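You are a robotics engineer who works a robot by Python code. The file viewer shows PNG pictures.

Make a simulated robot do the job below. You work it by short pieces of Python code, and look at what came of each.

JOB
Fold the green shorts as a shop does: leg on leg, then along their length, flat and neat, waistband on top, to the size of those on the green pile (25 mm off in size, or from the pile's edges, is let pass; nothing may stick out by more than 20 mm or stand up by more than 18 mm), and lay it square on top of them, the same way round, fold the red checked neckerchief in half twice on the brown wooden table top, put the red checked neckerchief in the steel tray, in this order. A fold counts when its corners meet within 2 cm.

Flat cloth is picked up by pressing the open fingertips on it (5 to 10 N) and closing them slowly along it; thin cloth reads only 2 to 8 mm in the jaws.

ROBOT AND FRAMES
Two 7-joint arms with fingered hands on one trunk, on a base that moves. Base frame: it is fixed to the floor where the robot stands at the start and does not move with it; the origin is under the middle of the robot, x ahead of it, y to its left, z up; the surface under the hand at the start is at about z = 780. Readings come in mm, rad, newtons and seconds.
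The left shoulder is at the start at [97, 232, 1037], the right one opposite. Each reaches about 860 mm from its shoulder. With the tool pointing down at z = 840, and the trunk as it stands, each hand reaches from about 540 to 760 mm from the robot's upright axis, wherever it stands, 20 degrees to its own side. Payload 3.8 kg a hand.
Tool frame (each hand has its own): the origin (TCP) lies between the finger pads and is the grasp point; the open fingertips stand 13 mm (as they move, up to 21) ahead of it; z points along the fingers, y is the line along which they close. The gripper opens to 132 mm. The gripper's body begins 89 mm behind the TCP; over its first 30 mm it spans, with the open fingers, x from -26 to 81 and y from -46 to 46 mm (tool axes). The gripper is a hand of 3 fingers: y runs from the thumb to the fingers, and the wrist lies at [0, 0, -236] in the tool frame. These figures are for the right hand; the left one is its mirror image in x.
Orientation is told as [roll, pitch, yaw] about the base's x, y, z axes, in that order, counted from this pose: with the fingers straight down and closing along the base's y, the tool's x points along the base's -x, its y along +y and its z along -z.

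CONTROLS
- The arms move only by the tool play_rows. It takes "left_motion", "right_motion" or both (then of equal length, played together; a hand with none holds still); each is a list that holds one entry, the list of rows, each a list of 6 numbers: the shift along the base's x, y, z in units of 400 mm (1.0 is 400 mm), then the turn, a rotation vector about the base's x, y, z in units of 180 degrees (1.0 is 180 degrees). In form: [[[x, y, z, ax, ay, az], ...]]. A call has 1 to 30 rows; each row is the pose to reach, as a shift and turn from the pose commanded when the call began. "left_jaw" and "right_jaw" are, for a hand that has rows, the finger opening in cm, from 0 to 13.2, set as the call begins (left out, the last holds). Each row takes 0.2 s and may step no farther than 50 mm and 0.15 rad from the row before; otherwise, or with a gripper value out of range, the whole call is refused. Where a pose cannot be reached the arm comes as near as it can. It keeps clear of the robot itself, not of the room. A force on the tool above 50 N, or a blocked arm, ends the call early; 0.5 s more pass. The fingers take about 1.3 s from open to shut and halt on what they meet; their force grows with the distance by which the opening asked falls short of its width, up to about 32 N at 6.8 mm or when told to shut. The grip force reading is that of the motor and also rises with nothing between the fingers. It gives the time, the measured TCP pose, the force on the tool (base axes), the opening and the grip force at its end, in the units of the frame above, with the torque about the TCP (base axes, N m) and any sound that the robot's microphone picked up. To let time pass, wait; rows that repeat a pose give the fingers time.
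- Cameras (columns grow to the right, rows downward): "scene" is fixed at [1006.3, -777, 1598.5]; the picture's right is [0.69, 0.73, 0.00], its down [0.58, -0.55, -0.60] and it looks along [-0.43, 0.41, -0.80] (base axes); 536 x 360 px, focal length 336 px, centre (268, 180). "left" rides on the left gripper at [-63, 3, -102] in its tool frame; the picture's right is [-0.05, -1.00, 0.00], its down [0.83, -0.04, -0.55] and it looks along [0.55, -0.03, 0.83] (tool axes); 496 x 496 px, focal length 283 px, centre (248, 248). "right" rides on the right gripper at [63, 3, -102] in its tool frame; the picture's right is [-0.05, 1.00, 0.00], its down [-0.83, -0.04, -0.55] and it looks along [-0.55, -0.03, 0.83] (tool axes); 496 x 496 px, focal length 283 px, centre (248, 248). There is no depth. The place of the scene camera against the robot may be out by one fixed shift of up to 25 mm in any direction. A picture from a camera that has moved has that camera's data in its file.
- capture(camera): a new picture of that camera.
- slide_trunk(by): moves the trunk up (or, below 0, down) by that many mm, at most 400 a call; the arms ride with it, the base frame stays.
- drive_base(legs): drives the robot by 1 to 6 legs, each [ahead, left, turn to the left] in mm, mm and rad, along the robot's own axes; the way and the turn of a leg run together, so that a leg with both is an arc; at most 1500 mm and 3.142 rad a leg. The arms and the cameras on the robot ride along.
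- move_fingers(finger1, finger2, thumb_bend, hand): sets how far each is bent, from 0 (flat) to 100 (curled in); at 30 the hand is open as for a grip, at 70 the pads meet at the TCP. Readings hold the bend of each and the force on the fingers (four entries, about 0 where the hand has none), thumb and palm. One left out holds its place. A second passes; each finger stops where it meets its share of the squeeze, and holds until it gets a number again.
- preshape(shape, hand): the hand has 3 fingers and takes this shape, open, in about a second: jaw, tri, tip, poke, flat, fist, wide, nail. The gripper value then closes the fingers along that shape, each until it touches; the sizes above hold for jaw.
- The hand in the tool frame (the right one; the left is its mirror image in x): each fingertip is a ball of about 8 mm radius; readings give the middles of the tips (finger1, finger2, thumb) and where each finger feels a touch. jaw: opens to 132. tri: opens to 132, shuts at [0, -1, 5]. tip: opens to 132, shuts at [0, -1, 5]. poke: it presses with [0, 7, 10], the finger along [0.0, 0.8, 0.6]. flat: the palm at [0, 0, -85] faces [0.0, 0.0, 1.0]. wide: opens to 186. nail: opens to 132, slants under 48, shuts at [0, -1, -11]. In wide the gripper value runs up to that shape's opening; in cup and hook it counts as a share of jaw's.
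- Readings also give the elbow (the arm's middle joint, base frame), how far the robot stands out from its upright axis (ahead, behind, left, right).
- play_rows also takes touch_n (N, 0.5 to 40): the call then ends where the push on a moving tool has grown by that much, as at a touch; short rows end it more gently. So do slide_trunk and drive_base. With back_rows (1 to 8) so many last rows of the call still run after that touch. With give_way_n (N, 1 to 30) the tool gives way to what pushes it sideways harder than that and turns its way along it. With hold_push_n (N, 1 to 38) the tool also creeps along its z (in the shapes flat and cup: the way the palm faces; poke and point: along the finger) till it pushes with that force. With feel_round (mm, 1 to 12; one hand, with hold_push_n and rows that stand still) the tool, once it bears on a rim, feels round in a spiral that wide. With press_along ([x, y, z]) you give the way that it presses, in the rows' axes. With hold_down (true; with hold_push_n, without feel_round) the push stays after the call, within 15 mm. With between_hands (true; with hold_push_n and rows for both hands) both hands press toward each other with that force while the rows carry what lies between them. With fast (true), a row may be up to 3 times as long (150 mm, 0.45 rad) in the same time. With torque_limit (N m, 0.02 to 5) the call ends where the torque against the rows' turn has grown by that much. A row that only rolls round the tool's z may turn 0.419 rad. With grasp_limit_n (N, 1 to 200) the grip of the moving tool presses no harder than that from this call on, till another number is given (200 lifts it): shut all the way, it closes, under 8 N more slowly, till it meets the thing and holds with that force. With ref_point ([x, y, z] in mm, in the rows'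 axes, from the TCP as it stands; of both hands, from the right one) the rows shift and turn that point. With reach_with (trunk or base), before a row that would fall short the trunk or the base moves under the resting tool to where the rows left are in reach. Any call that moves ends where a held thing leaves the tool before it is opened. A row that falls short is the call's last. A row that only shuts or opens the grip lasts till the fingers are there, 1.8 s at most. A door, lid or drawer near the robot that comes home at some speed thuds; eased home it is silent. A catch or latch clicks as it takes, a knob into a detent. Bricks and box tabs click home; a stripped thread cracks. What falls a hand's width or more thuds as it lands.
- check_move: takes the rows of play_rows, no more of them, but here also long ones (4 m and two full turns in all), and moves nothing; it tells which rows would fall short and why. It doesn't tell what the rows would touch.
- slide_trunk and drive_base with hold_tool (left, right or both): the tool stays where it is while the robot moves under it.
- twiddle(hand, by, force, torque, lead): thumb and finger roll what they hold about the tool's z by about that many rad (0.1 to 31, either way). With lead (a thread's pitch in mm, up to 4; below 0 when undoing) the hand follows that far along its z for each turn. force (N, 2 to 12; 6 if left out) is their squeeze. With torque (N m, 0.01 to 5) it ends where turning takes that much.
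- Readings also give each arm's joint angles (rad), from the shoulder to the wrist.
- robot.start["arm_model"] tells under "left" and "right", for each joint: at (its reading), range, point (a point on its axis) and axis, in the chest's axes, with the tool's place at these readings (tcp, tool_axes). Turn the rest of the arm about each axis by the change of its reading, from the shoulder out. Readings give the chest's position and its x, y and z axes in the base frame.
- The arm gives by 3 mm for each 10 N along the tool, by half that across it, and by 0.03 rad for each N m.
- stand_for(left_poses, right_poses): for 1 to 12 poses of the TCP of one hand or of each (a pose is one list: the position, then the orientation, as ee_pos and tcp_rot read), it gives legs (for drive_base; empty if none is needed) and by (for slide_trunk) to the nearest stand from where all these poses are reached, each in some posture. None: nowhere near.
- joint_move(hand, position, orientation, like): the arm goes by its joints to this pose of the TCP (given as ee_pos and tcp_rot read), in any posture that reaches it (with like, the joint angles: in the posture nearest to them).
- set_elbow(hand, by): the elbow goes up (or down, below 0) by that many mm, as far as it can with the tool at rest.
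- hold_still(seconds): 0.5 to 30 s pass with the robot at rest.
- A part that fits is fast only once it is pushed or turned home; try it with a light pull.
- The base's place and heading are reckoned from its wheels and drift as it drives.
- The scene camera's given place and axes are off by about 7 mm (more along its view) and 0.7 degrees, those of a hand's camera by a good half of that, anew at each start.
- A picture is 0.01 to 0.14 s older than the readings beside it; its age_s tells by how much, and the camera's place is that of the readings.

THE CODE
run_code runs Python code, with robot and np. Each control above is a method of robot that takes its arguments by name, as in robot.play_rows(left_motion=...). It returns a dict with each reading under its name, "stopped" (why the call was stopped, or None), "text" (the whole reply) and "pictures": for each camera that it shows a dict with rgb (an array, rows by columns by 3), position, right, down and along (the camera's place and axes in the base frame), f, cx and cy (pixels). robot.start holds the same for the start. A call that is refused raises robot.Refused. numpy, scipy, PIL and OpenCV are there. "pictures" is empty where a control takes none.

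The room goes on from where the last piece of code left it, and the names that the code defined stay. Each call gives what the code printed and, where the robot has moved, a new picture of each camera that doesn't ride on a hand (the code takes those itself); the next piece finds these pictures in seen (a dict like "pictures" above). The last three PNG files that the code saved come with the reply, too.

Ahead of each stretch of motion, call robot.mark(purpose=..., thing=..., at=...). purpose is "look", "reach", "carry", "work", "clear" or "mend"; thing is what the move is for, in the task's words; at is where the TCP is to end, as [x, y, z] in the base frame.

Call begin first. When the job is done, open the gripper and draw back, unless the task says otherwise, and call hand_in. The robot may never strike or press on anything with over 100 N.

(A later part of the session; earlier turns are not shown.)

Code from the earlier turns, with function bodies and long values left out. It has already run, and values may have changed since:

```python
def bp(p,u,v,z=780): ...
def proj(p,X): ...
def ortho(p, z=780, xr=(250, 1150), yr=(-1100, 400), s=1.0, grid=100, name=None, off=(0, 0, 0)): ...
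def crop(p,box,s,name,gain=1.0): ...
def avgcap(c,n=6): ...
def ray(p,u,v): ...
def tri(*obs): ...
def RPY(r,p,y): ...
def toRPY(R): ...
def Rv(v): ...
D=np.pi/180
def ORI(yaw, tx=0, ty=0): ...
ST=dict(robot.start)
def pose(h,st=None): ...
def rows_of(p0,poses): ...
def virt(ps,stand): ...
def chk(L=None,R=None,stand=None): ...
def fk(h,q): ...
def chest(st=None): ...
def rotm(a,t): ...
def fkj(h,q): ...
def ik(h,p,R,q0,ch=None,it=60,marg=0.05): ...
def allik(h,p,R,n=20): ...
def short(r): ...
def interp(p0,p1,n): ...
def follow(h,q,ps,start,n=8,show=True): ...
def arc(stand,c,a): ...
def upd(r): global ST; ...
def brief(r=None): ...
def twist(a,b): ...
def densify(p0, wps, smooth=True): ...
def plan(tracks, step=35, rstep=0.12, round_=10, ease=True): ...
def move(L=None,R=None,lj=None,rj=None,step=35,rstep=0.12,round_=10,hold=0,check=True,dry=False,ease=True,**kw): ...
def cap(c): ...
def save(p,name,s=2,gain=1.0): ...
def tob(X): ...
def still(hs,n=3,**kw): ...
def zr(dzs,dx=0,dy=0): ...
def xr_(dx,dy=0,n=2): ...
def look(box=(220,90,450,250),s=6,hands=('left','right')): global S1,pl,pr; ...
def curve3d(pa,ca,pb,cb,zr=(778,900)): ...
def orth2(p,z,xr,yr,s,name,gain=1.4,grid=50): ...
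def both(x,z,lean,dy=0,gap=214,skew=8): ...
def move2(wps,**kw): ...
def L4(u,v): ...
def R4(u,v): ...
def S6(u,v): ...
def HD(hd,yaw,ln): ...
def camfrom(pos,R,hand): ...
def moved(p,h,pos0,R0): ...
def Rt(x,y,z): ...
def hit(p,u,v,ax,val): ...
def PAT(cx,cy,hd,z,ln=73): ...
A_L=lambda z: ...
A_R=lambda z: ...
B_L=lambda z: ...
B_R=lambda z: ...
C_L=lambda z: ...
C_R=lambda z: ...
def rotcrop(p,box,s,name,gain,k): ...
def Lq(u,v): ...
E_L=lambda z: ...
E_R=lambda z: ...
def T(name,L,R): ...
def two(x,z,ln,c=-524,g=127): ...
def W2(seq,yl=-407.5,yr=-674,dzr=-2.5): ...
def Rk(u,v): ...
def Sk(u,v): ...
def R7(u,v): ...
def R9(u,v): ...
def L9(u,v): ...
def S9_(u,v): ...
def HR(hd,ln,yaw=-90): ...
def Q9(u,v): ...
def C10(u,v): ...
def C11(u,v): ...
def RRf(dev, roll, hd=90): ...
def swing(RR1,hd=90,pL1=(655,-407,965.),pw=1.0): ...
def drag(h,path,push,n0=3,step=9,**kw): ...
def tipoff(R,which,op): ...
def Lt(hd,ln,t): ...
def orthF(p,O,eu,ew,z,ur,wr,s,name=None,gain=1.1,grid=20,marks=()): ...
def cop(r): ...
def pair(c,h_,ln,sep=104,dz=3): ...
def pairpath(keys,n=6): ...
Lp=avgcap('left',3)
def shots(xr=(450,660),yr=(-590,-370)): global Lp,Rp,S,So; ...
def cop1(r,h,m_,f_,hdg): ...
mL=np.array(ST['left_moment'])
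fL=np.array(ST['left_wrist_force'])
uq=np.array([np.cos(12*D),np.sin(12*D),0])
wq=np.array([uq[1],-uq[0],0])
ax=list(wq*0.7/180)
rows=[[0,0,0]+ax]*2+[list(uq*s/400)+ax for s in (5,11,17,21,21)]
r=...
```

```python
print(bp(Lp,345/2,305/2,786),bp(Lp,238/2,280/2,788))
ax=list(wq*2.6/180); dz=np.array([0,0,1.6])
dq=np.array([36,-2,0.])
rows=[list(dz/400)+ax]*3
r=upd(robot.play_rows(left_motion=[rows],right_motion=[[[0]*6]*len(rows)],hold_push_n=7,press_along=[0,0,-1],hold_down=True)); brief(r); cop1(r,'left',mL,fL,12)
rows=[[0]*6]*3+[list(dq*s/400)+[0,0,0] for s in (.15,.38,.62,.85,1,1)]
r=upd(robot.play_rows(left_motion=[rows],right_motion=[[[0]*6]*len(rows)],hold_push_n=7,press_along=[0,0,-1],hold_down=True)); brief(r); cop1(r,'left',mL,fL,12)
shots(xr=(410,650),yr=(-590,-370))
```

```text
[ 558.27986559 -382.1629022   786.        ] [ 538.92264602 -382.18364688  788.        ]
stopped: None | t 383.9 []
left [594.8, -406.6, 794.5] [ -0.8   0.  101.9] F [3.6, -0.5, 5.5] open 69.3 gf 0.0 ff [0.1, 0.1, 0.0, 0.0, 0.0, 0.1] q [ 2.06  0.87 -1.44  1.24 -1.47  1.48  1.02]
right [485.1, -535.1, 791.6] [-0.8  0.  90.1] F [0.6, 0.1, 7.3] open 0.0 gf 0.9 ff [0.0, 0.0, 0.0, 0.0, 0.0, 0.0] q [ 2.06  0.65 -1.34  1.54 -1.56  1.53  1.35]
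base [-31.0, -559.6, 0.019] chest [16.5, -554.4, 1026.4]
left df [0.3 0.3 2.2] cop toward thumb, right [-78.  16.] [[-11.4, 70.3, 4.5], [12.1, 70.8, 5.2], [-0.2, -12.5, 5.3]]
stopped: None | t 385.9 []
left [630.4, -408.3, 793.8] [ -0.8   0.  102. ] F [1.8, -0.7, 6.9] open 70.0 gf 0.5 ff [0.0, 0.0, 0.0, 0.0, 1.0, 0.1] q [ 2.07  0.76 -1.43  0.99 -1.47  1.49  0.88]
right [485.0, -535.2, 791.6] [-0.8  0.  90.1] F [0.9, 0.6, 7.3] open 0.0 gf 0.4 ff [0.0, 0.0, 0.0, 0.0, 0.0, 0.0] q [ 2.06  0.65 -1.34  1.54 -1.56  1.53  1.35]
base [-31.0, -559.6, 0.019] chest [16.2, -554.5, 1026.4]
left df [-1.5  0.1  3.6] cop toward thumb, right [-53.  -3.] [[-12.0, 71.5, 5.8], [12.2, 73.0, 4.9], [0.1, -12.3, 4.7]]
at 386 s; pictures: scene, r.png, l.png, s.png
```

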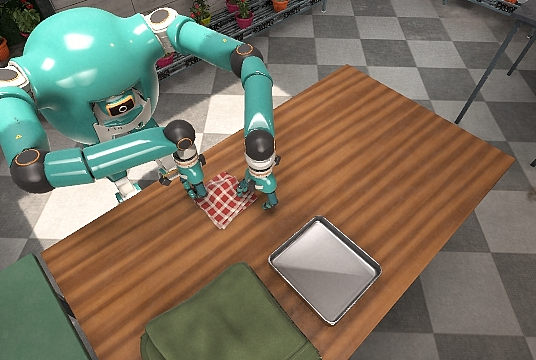

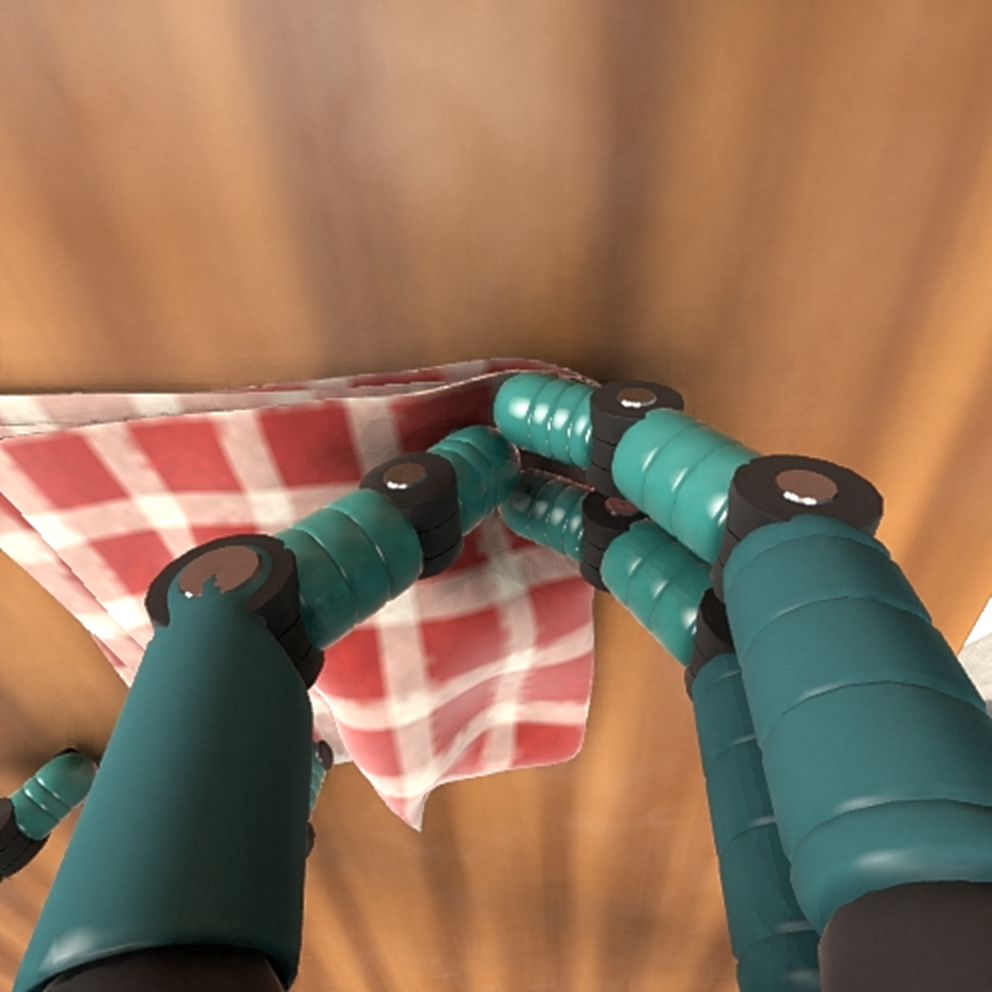

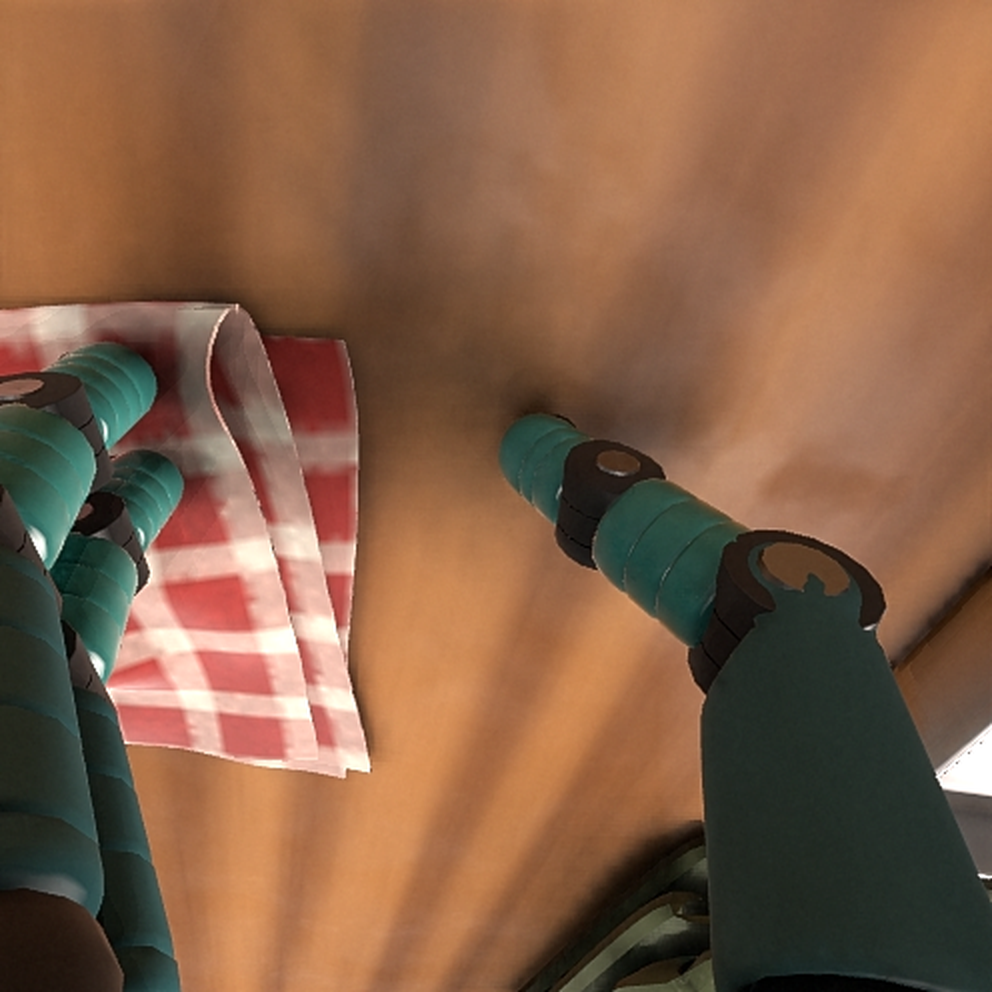

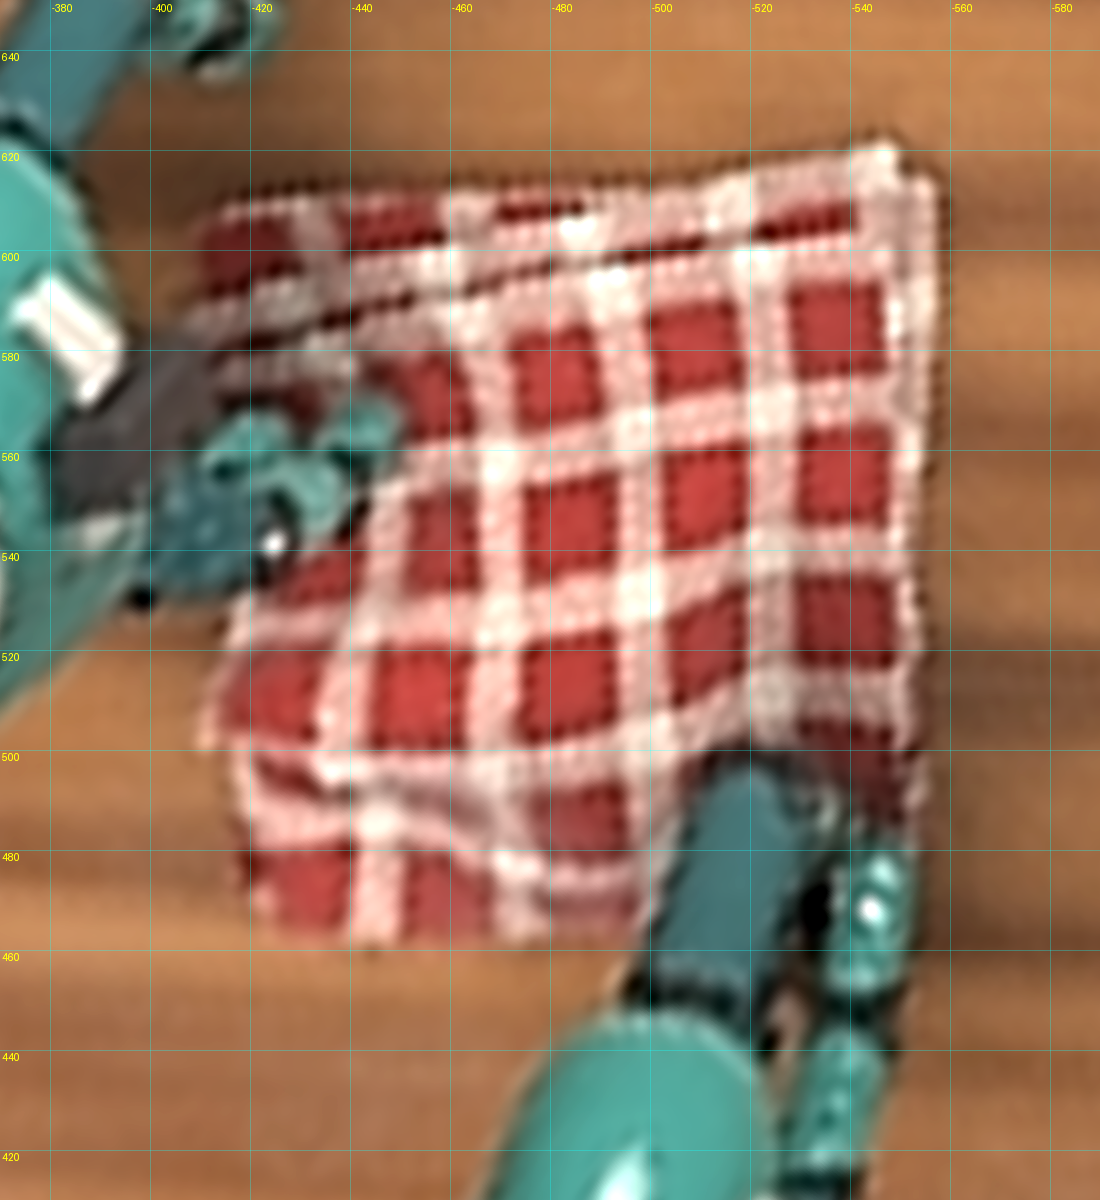

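```python
pL,RL=pose('left'); Rq=HD(18,90,0.7)
robot.mark(purpose='mend',thing='red checked neckerchief',at=[530,-410,834])
r=move(L=[(pL+[0,0,22],RL)],step=22,ease=False)
r=move(L=[(np.array([615,-408,846.]),HD(13,90,0.7)),(np.array([545,-409,848.]),Rq),(np.array([529,-409,834.]),Rq)],step=24,round_=8,lj=6.2)
shots(); orth2(Lp,786,(450,640),(-480,-360),6,'s.png',1.3,10); print(ST['left_fingertips'])
```

```text
stopped: None | t 386.7 []
left [630.9, -408.2, 814.1] [ -1.2   0.  101.9] F [3.3, -0.6, 3.0] open 69.5 gf 0.0 ff [0.0, 0.0, 0.1, 0.0, 0.0, 0.0] q [ 2.1   0.77 -1.42  1.   -1.46  1.52  0.88]
right [485.0, -534.9, 791.6] [-0.8  0.1 90.1] F [1.1, -0.6, 6.3] open 0.0 gf 1.1 ff [0.1, 0.0, 0.0, 0.0, 0.1, 0.0] q [ 2.06  0.65 -1.34  1.54 -1.56  1.53  1.35]
base [-31.0, -559.6, 0.019] chest [16.8, -554.4, 1026.3]
stopped: None | t 388.5 []
left [529.5, -408.8, 834.5] [-8.00e-01  1.00e-01  1.08e+02] F [3.3, -0.8, 3.4] open 62.3 gf 0.1 ff [0.0, 0.0, 0.0, 0.0, 0.1, 0.1] q [ 2.1   1.03 -1.39  1.6  -1.44  1.53  1.33]
right [485.2, -535.1, 791.6] [-0.8  0.1 90.1] F [0.4, -0.2, 7.8] open 0.0 gf 0.7 ff [0.0, 0.0, 0.0, 0.0, 0.0, 0.1] q [ 2.06  0.65 -1.34  1.54 -1.56  1.53  1.35]
base [-31.0, -559.6, 0.019] chest [16.6, -554.4, 1026.4]
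[[-11.6, 39.0, 5.3], [11.6, 40.0, 5.1], [0.5, -39.6, 3.7]]
at 389 s; pictures: scene, r.png, l.png, s.png
```

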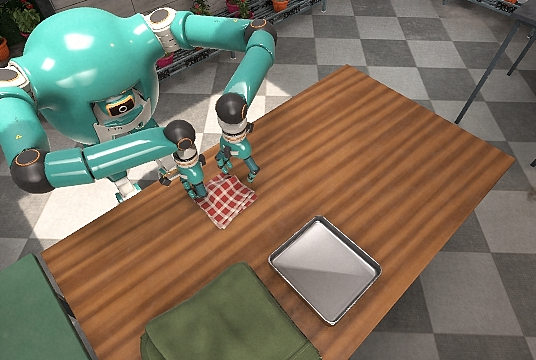

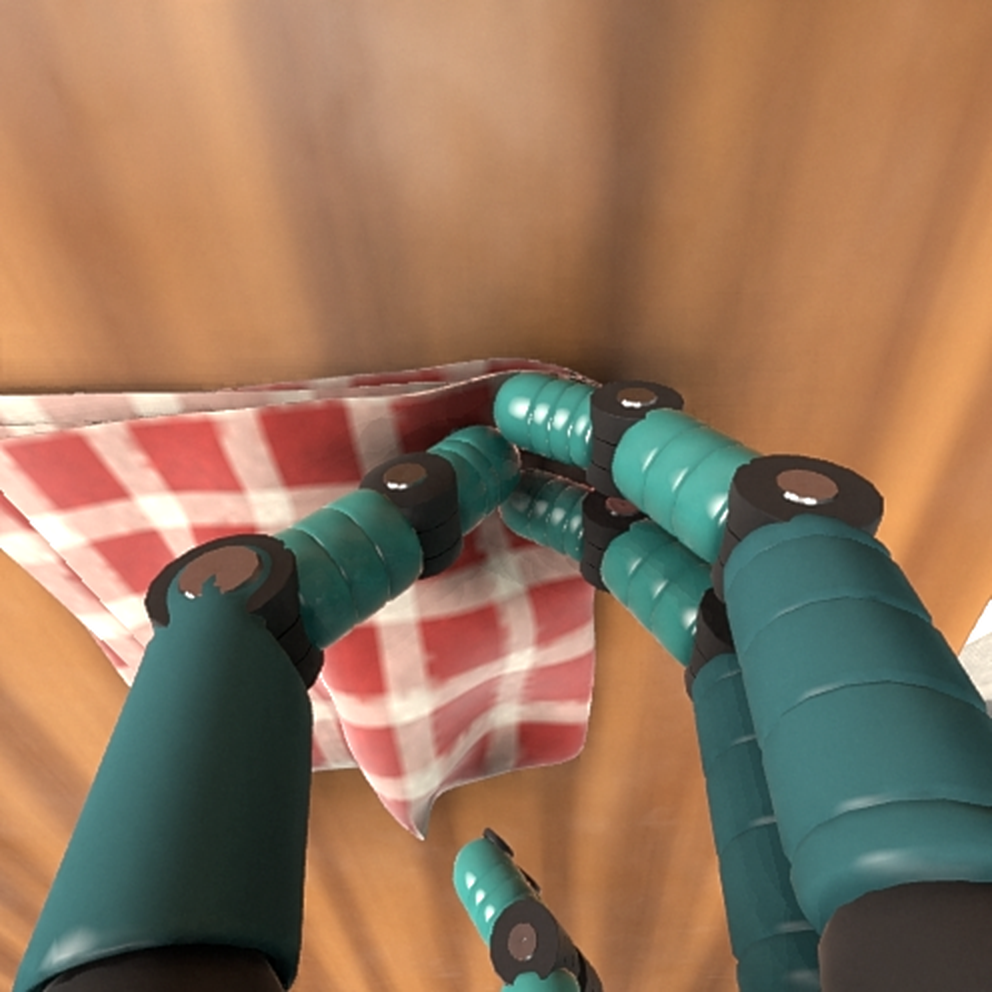

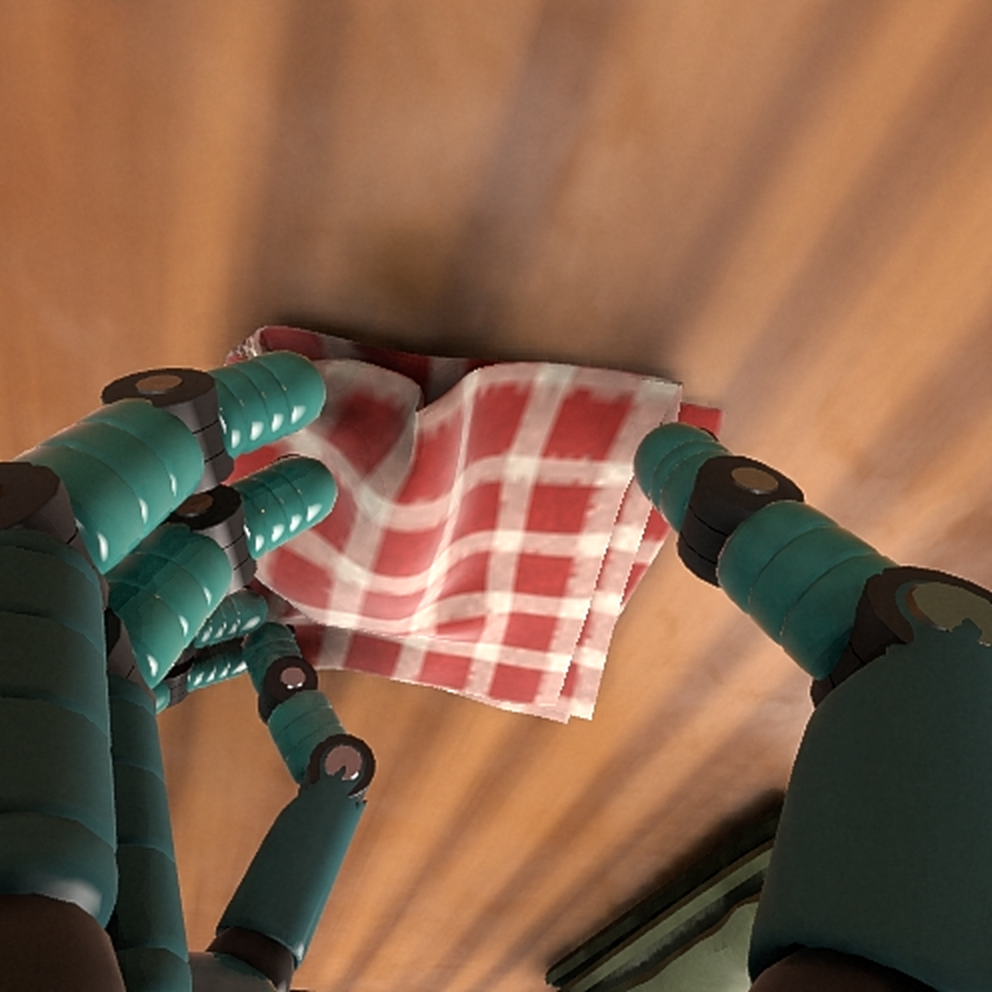

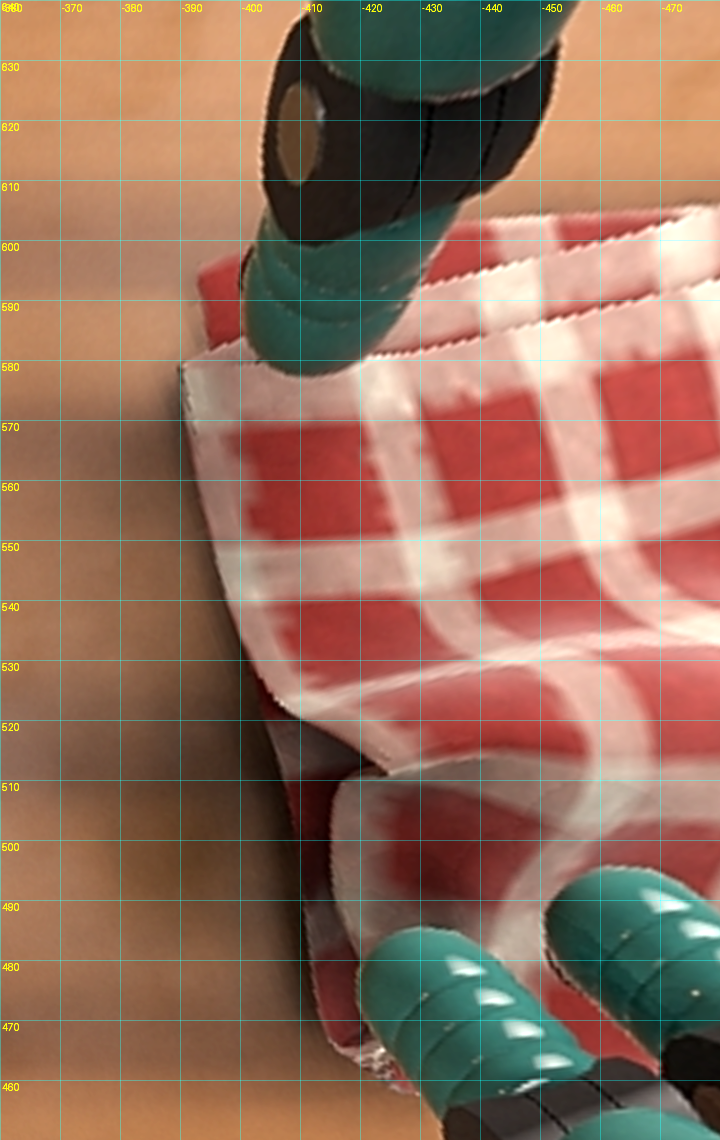

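```python
Rq=HD(17.4,90,0.55)
robot.mark(purpose='mend',thing='red checked neckerchief',at=[523,-415,795])
r=move(L=[(np.array([523,-415,816.]),Rq),(np.array([523,-415.5,798.5]),Rq)],step=12,round_=4,lj=6.8,hold=1)
mL=np.array(ST['left_moment']); fL=np.array(ST['left_wrist_force'])
r=still(['left'],9,hold_push_n=10,press_along=[0,0,-1],hold_down=True); cop1(r,'left',mL,fL,17.4)
shots()
```

```text
stopped: None | t 389.8 []
left [522.8, -415.7, 798.9] [ -0.5  -0.3 107.5] F [3.0, -0.7, 4.4] open 67.1 gf 0.1 ff [0.1, 0.0, 0.0, 0.0, 0.0, 0.0] q [ 2.04  1.   -1.41  1.62 -1.48  1.48  1.36]
right [485.3, -535.1, 791.7] [-0.7  0.1 90.1] F [0.5, 0.2, 6.1] open 0.0 gf 0.7 ff [0.0, 0.0, 0.0, 0.0, 0.1, 0.1] q [ 2.06  0.65 -1.34  1.54 -1.56  1.53  1.35]
base [-31.0, -559.6, 0.019] chest [16.7, -554.4, 1026.4]
stopped: None | t 391.9 []
left [522.8, -415.9, 793.9] [-1.000e-01 -1.000e-01  1.075e+02] F [3.1, -0.2, 11.1] open 67.1 gf 0.0 ff [0.0, 0.1, 0.1, 0.0, 0.0, 0.1] q [ 2.03  1.   -1.41  1.61 -1.48  1.47  1.35]
right [485.1, -535.2, 791.7] [-0.8  0.1 90.1] F [1.1, 0.3, 5.7] open 0.0 gf 0.9 ff [0.0, 0.0, 0.1, 0.1, 0.0, 0.1] q [ 2.06  0.65 -1.34  1.54 -1.56  1.53  1.35]
base [-31.0, -559.6, 0.019] chest [16.3, -554.4, 1026.4]
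left df [0.1 0.5 6.7] cop toward thumb, right [-56.  15.] [[-11.6, 42.5, 5.6], [11.7, 41.6, 5.8], [-0.2, -42.9, 3.4]]
at 392 s; pictures: scene, r.png, l.png, s.png
```

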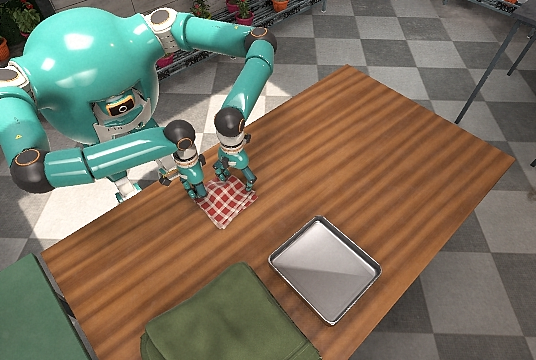

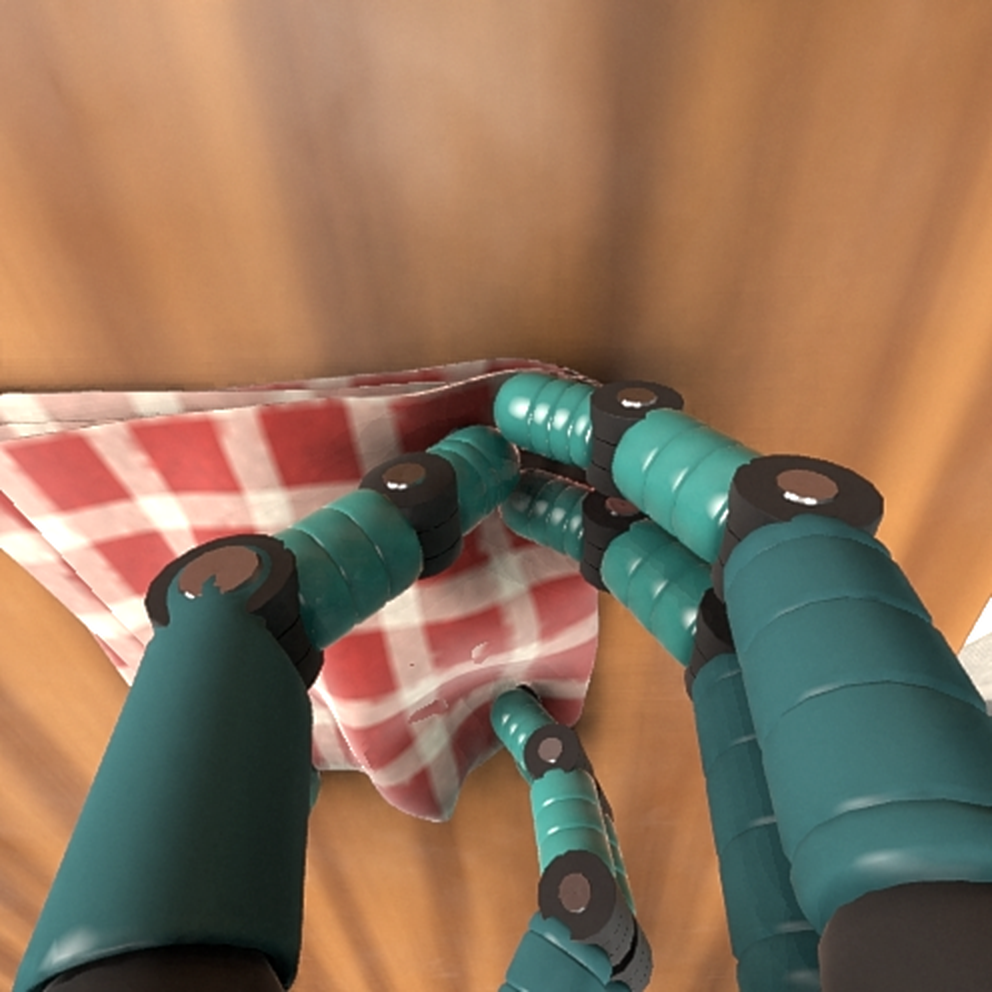

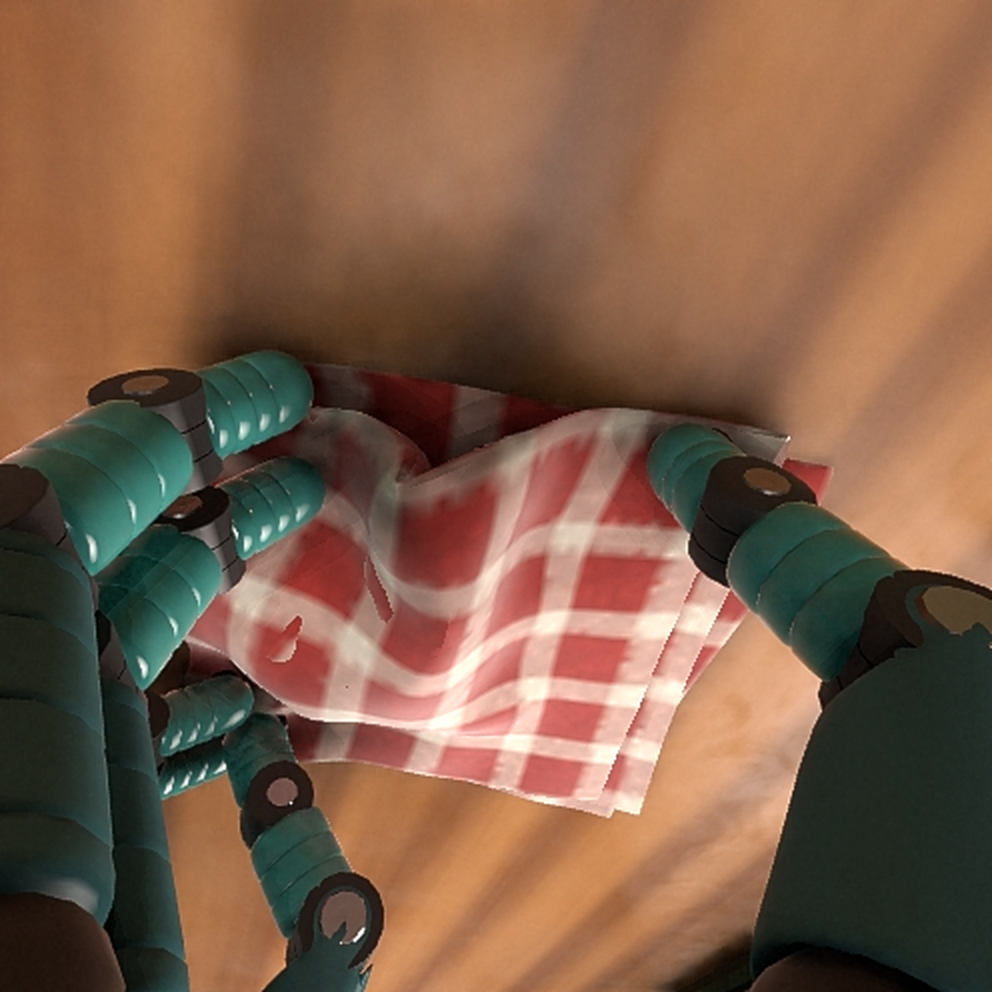

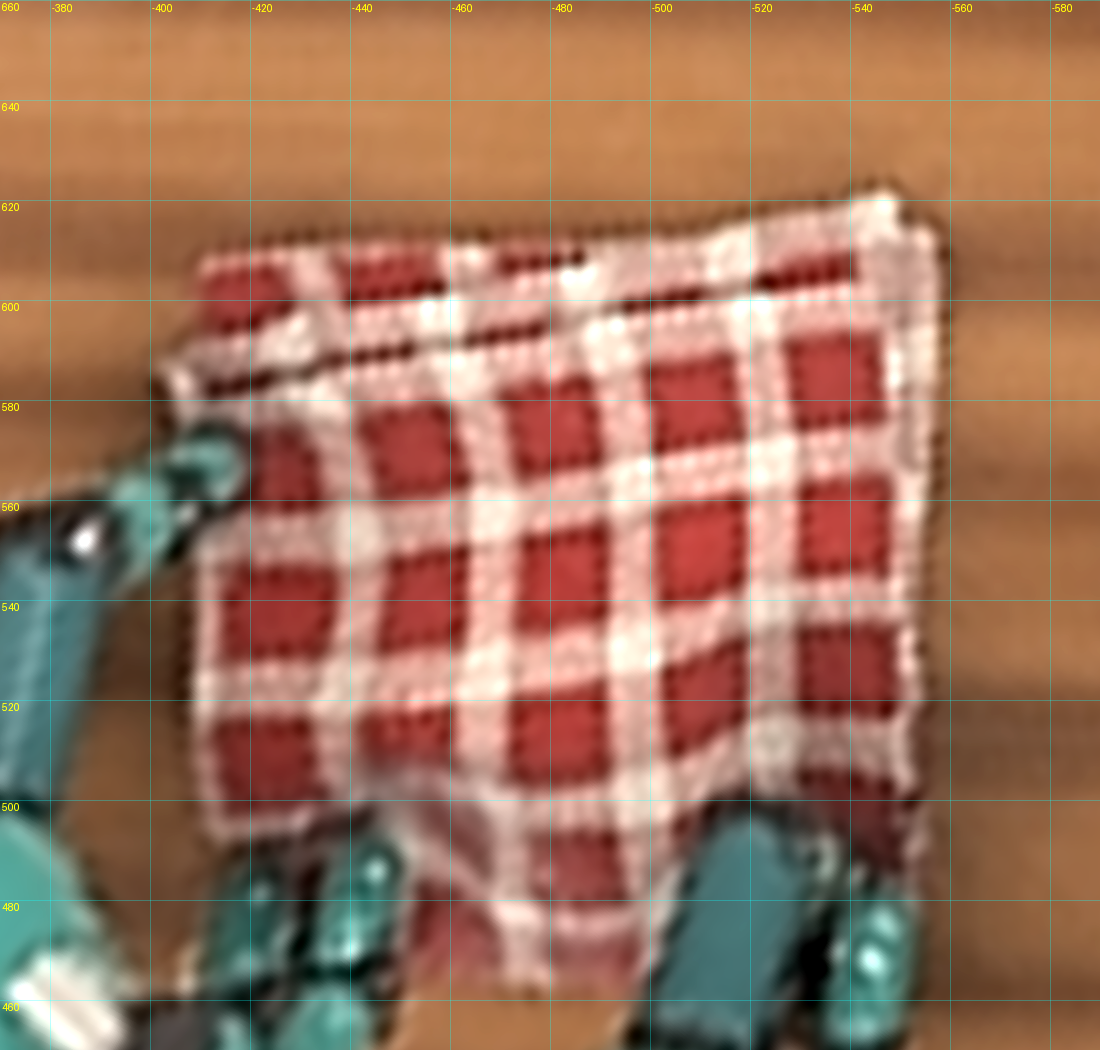

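```python
row=[8.5/400,-2/400,0,0,0,-5.0/180]
r=upd(robot.play_rows(left_motion=[[row]*4],left_jaw=8.3,hold_push_n=10,press_along=[0,0,-1],hold_down=True)); brief(r); cop1(r,'left',mL,fL,12.4)
shots()
```

```text
stopped: None | t 393.2 []
left [532.0, -417.9, 793.8] [-1.000e-01 -2.000e-01  1.028e+02] F [4.2, 0.5, 10.6] open 84.3 gf 0.0 ff [0.1, 0.0, 0.1, 0.0, 0.0, 0.0] q [ 2.03  0.98 -1.41  1.56 -1.49  1.48  1.24]
right [485.1, -535.1, 791.6] [-0.8  0.  90.1] F [0.7, 0.3, 7.5] open 0.0 gf 0.3 ff [0.0, 0.0, 0.1, 0.0, 0.1, 0.0] q [ 2.06  0.65 -1.34  1.54 -1.56  1.53  1.35]
base [-31.0, -559.6, 0.019] chest [16.4, -554.4, 1026.4]
left df [1.2 1.2 6.2] cop toward thumb, right [-45.  18.] [[-12.8, 50.2, 5.8], [11.7, 52.0, 5.3], [0.1, -50.2, 3.8]]
at 393 s; pictures: scene, r.png, l.png, s.png
```

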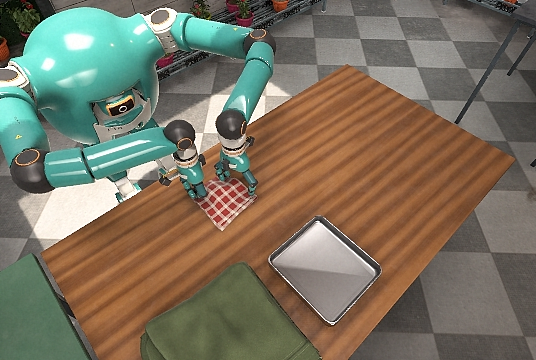

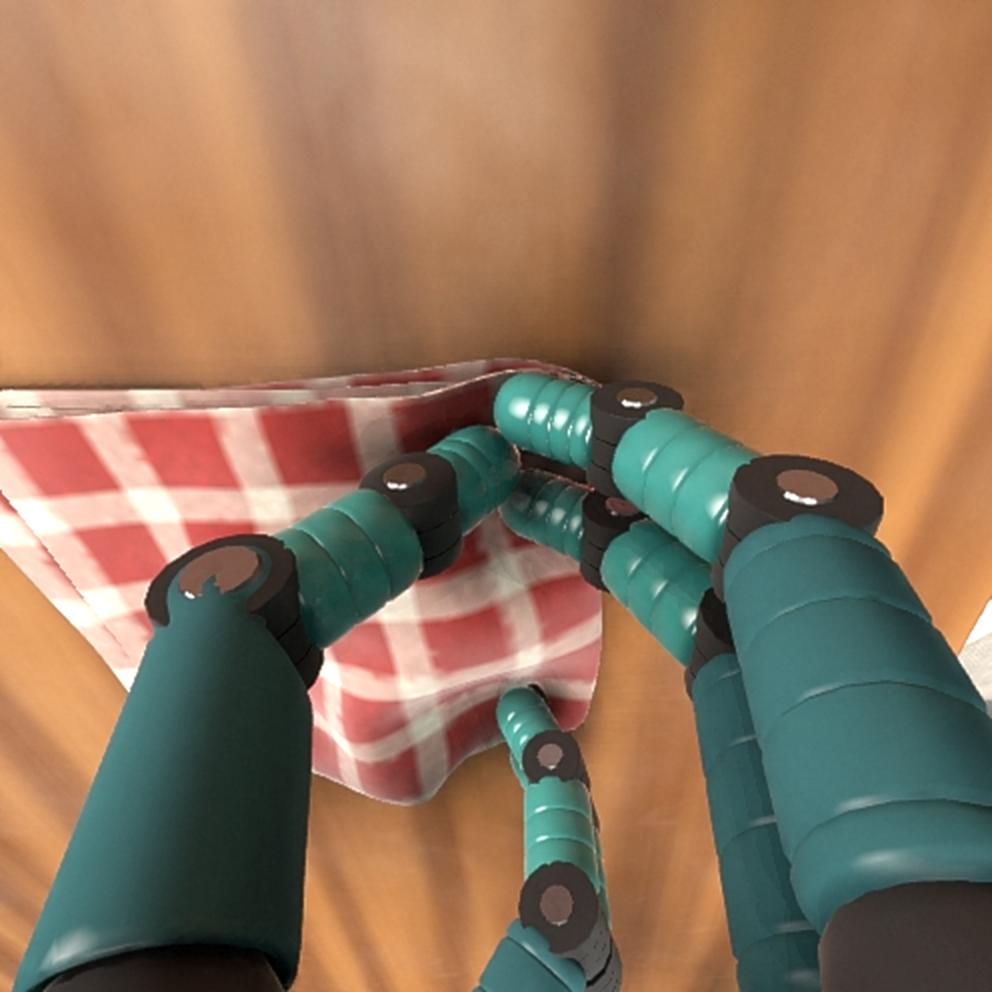

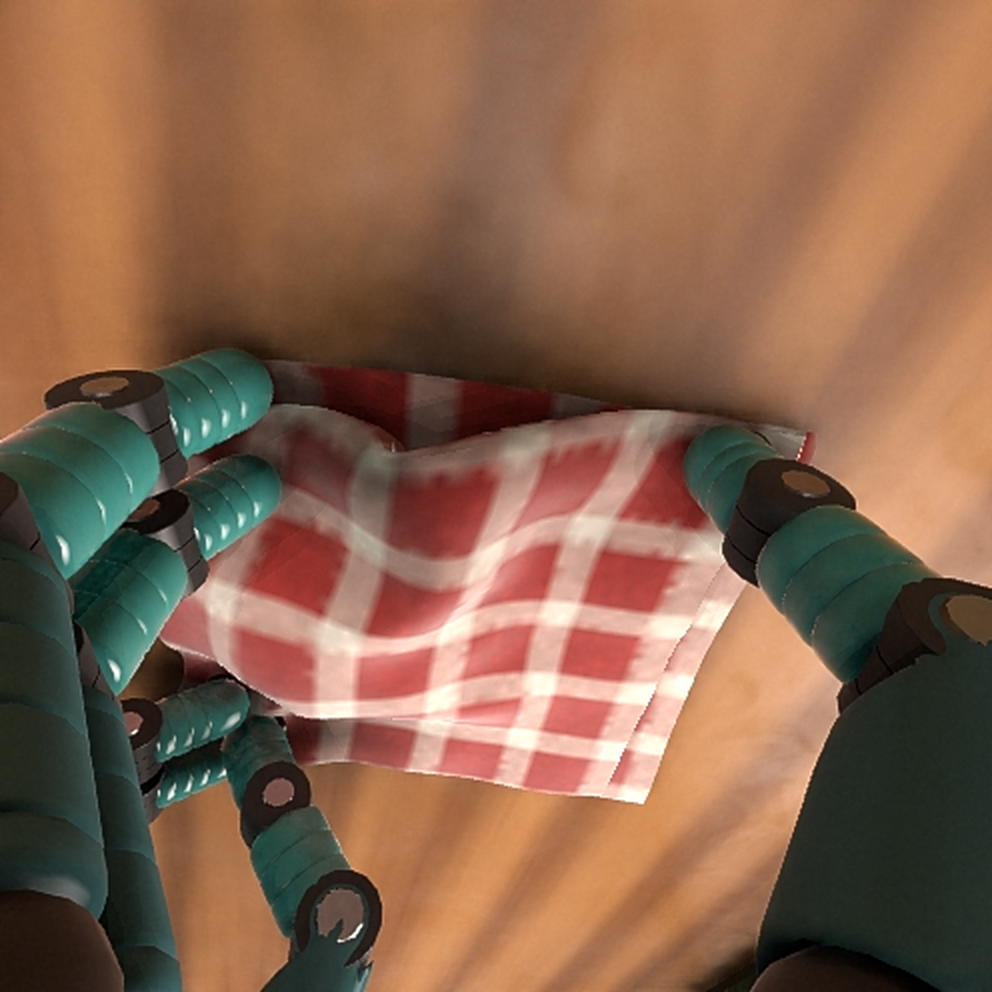

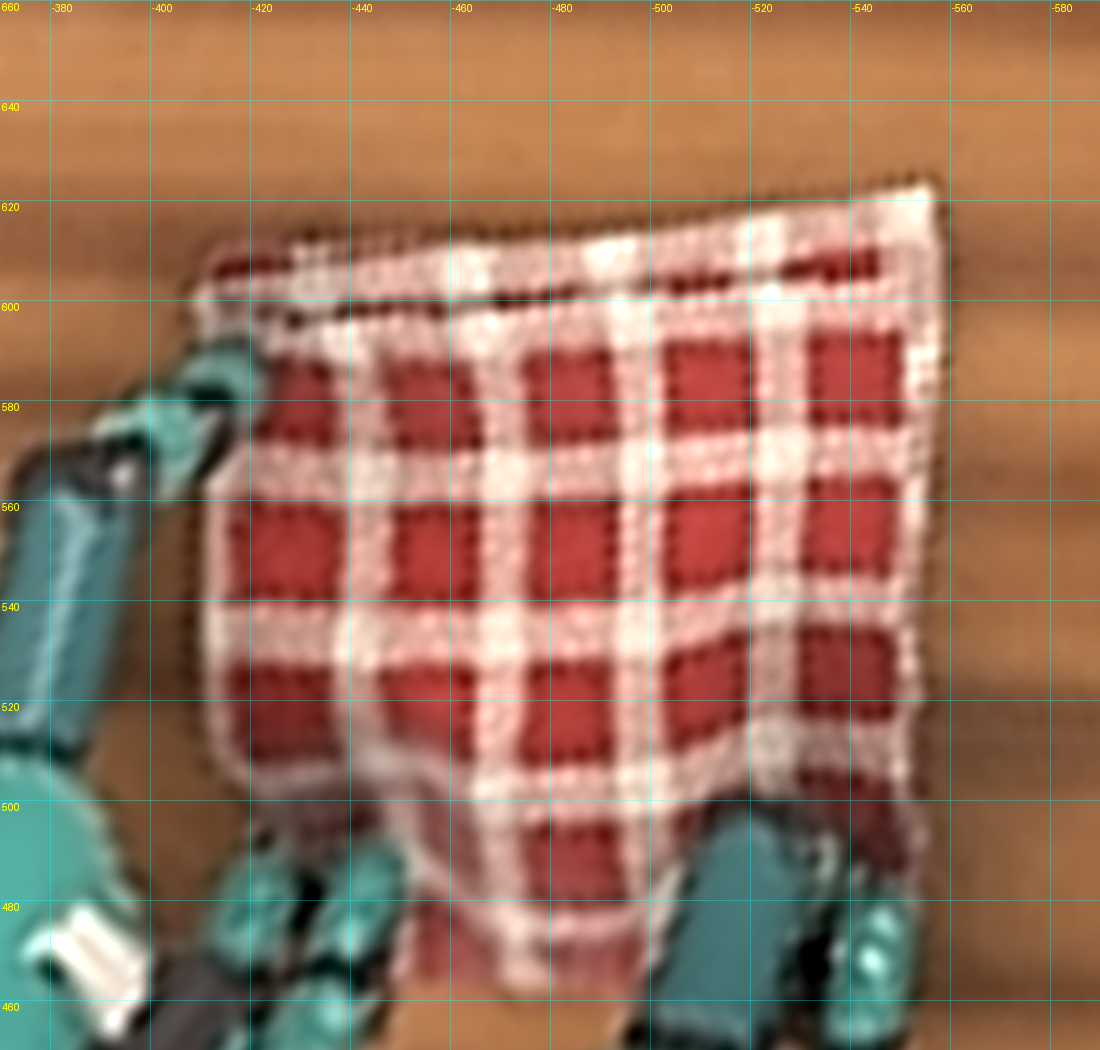

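```python
wq=np.array([np.sin(12.8*D),-np.cos(12.8*D),0])
rl=[[0,0,0]+list(-wq*1.3/180)]*4; rr=[[0,0,0,0,1.0/180,0]]*4
r=upd(robot.play_rows(left_motion=[rl],right_motion=[rr],hold_push_n=10,press_along=[0,0,-1],hold_down=True)); brief(r); cop1(r,'left',mL,fL,12.8); print(r['right_moment'])
rr=[[7/400,0,0,0,0,0]]*4
r=upd(robot.play_rows(left_motion=[[[0]*6]*4],right_motion=[rr],right_jaw=1.0,hold_push_n=10,press_along=[0,0,-1],hold_down=True)); brief(r); print(r['right_moment'],r['right_fingertips'])
shots()
```

```text
stopped: None | t 394.5 []
left [531.6, -417.9, 793.8] [ 5.000e-01 -1.000e-01  1.027e+02] F [2.2, -0.5, 10.2] open 83.4 gf 0.0 ff [0.0, 0.0, 0.0, 0.1, 0.0, 0.0] q [ 2.03  0.97 -1.4   1.56 -1.48  1.48  1.24]
right [485.2, -535.1, 791.5] [ 0.  -0.1 90.3] F [1.5, 0.1, 9.3] open 0.0 gf 0.8 ff [0.0, 0.1, 0.0, 0.0, 0.0, 0.0] q [ 2.06  0.65 -1.34  1.53 -1.55  1.54  1.34]
base [-31.0, -559.6, 0.019] chest [16.2, -554.4, 1026.3]
left df [-0.8  0.2  5.8] cop toward thumb, right [41.  7.] [[-12.7, 49.7, 4.7], [12.6, 49.1, 5.4], [0.3, -51.0, 4.3]]
[0.04, 0.29, 0.0]
stopped: None | t 395.8 []
left [531.1, -417.8, 793.6] [ 9.000e-01 -1.000e-01  1.028e+02] F [2.9, -1.1, 7.4] open 82.5 gf 0.1 ff [0.1, 0.1, 0.0, 0.0, 0.0, 0.1] q [ 2.03  0.97 -1.4   1.55 -1.47  1.48  1.23]
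right [491.0, -534.6, 791.5] [ 0.1 -0.1 90.3] F [-1.5, -0.2, 12.4] open 11.9 gf 0.0 ff [0.0, 0.1, 0.0, 0.0, 0.1, 0.1] q [ 2.06  0.64 -1.34  1.5  -1.55  1.54  1.31]
base [-31.0, -559.6, 0.019] chest [16.0, -554.4, 1026.3]
[0.04, 0.23, 0.0] [[11.9, 13.6, 5.1], [-11.7, 12.3, 5.6], [-0.7, -11.5, 3.3]]
at 396 s; pictures: scene, r.png, l.png, s.png
```

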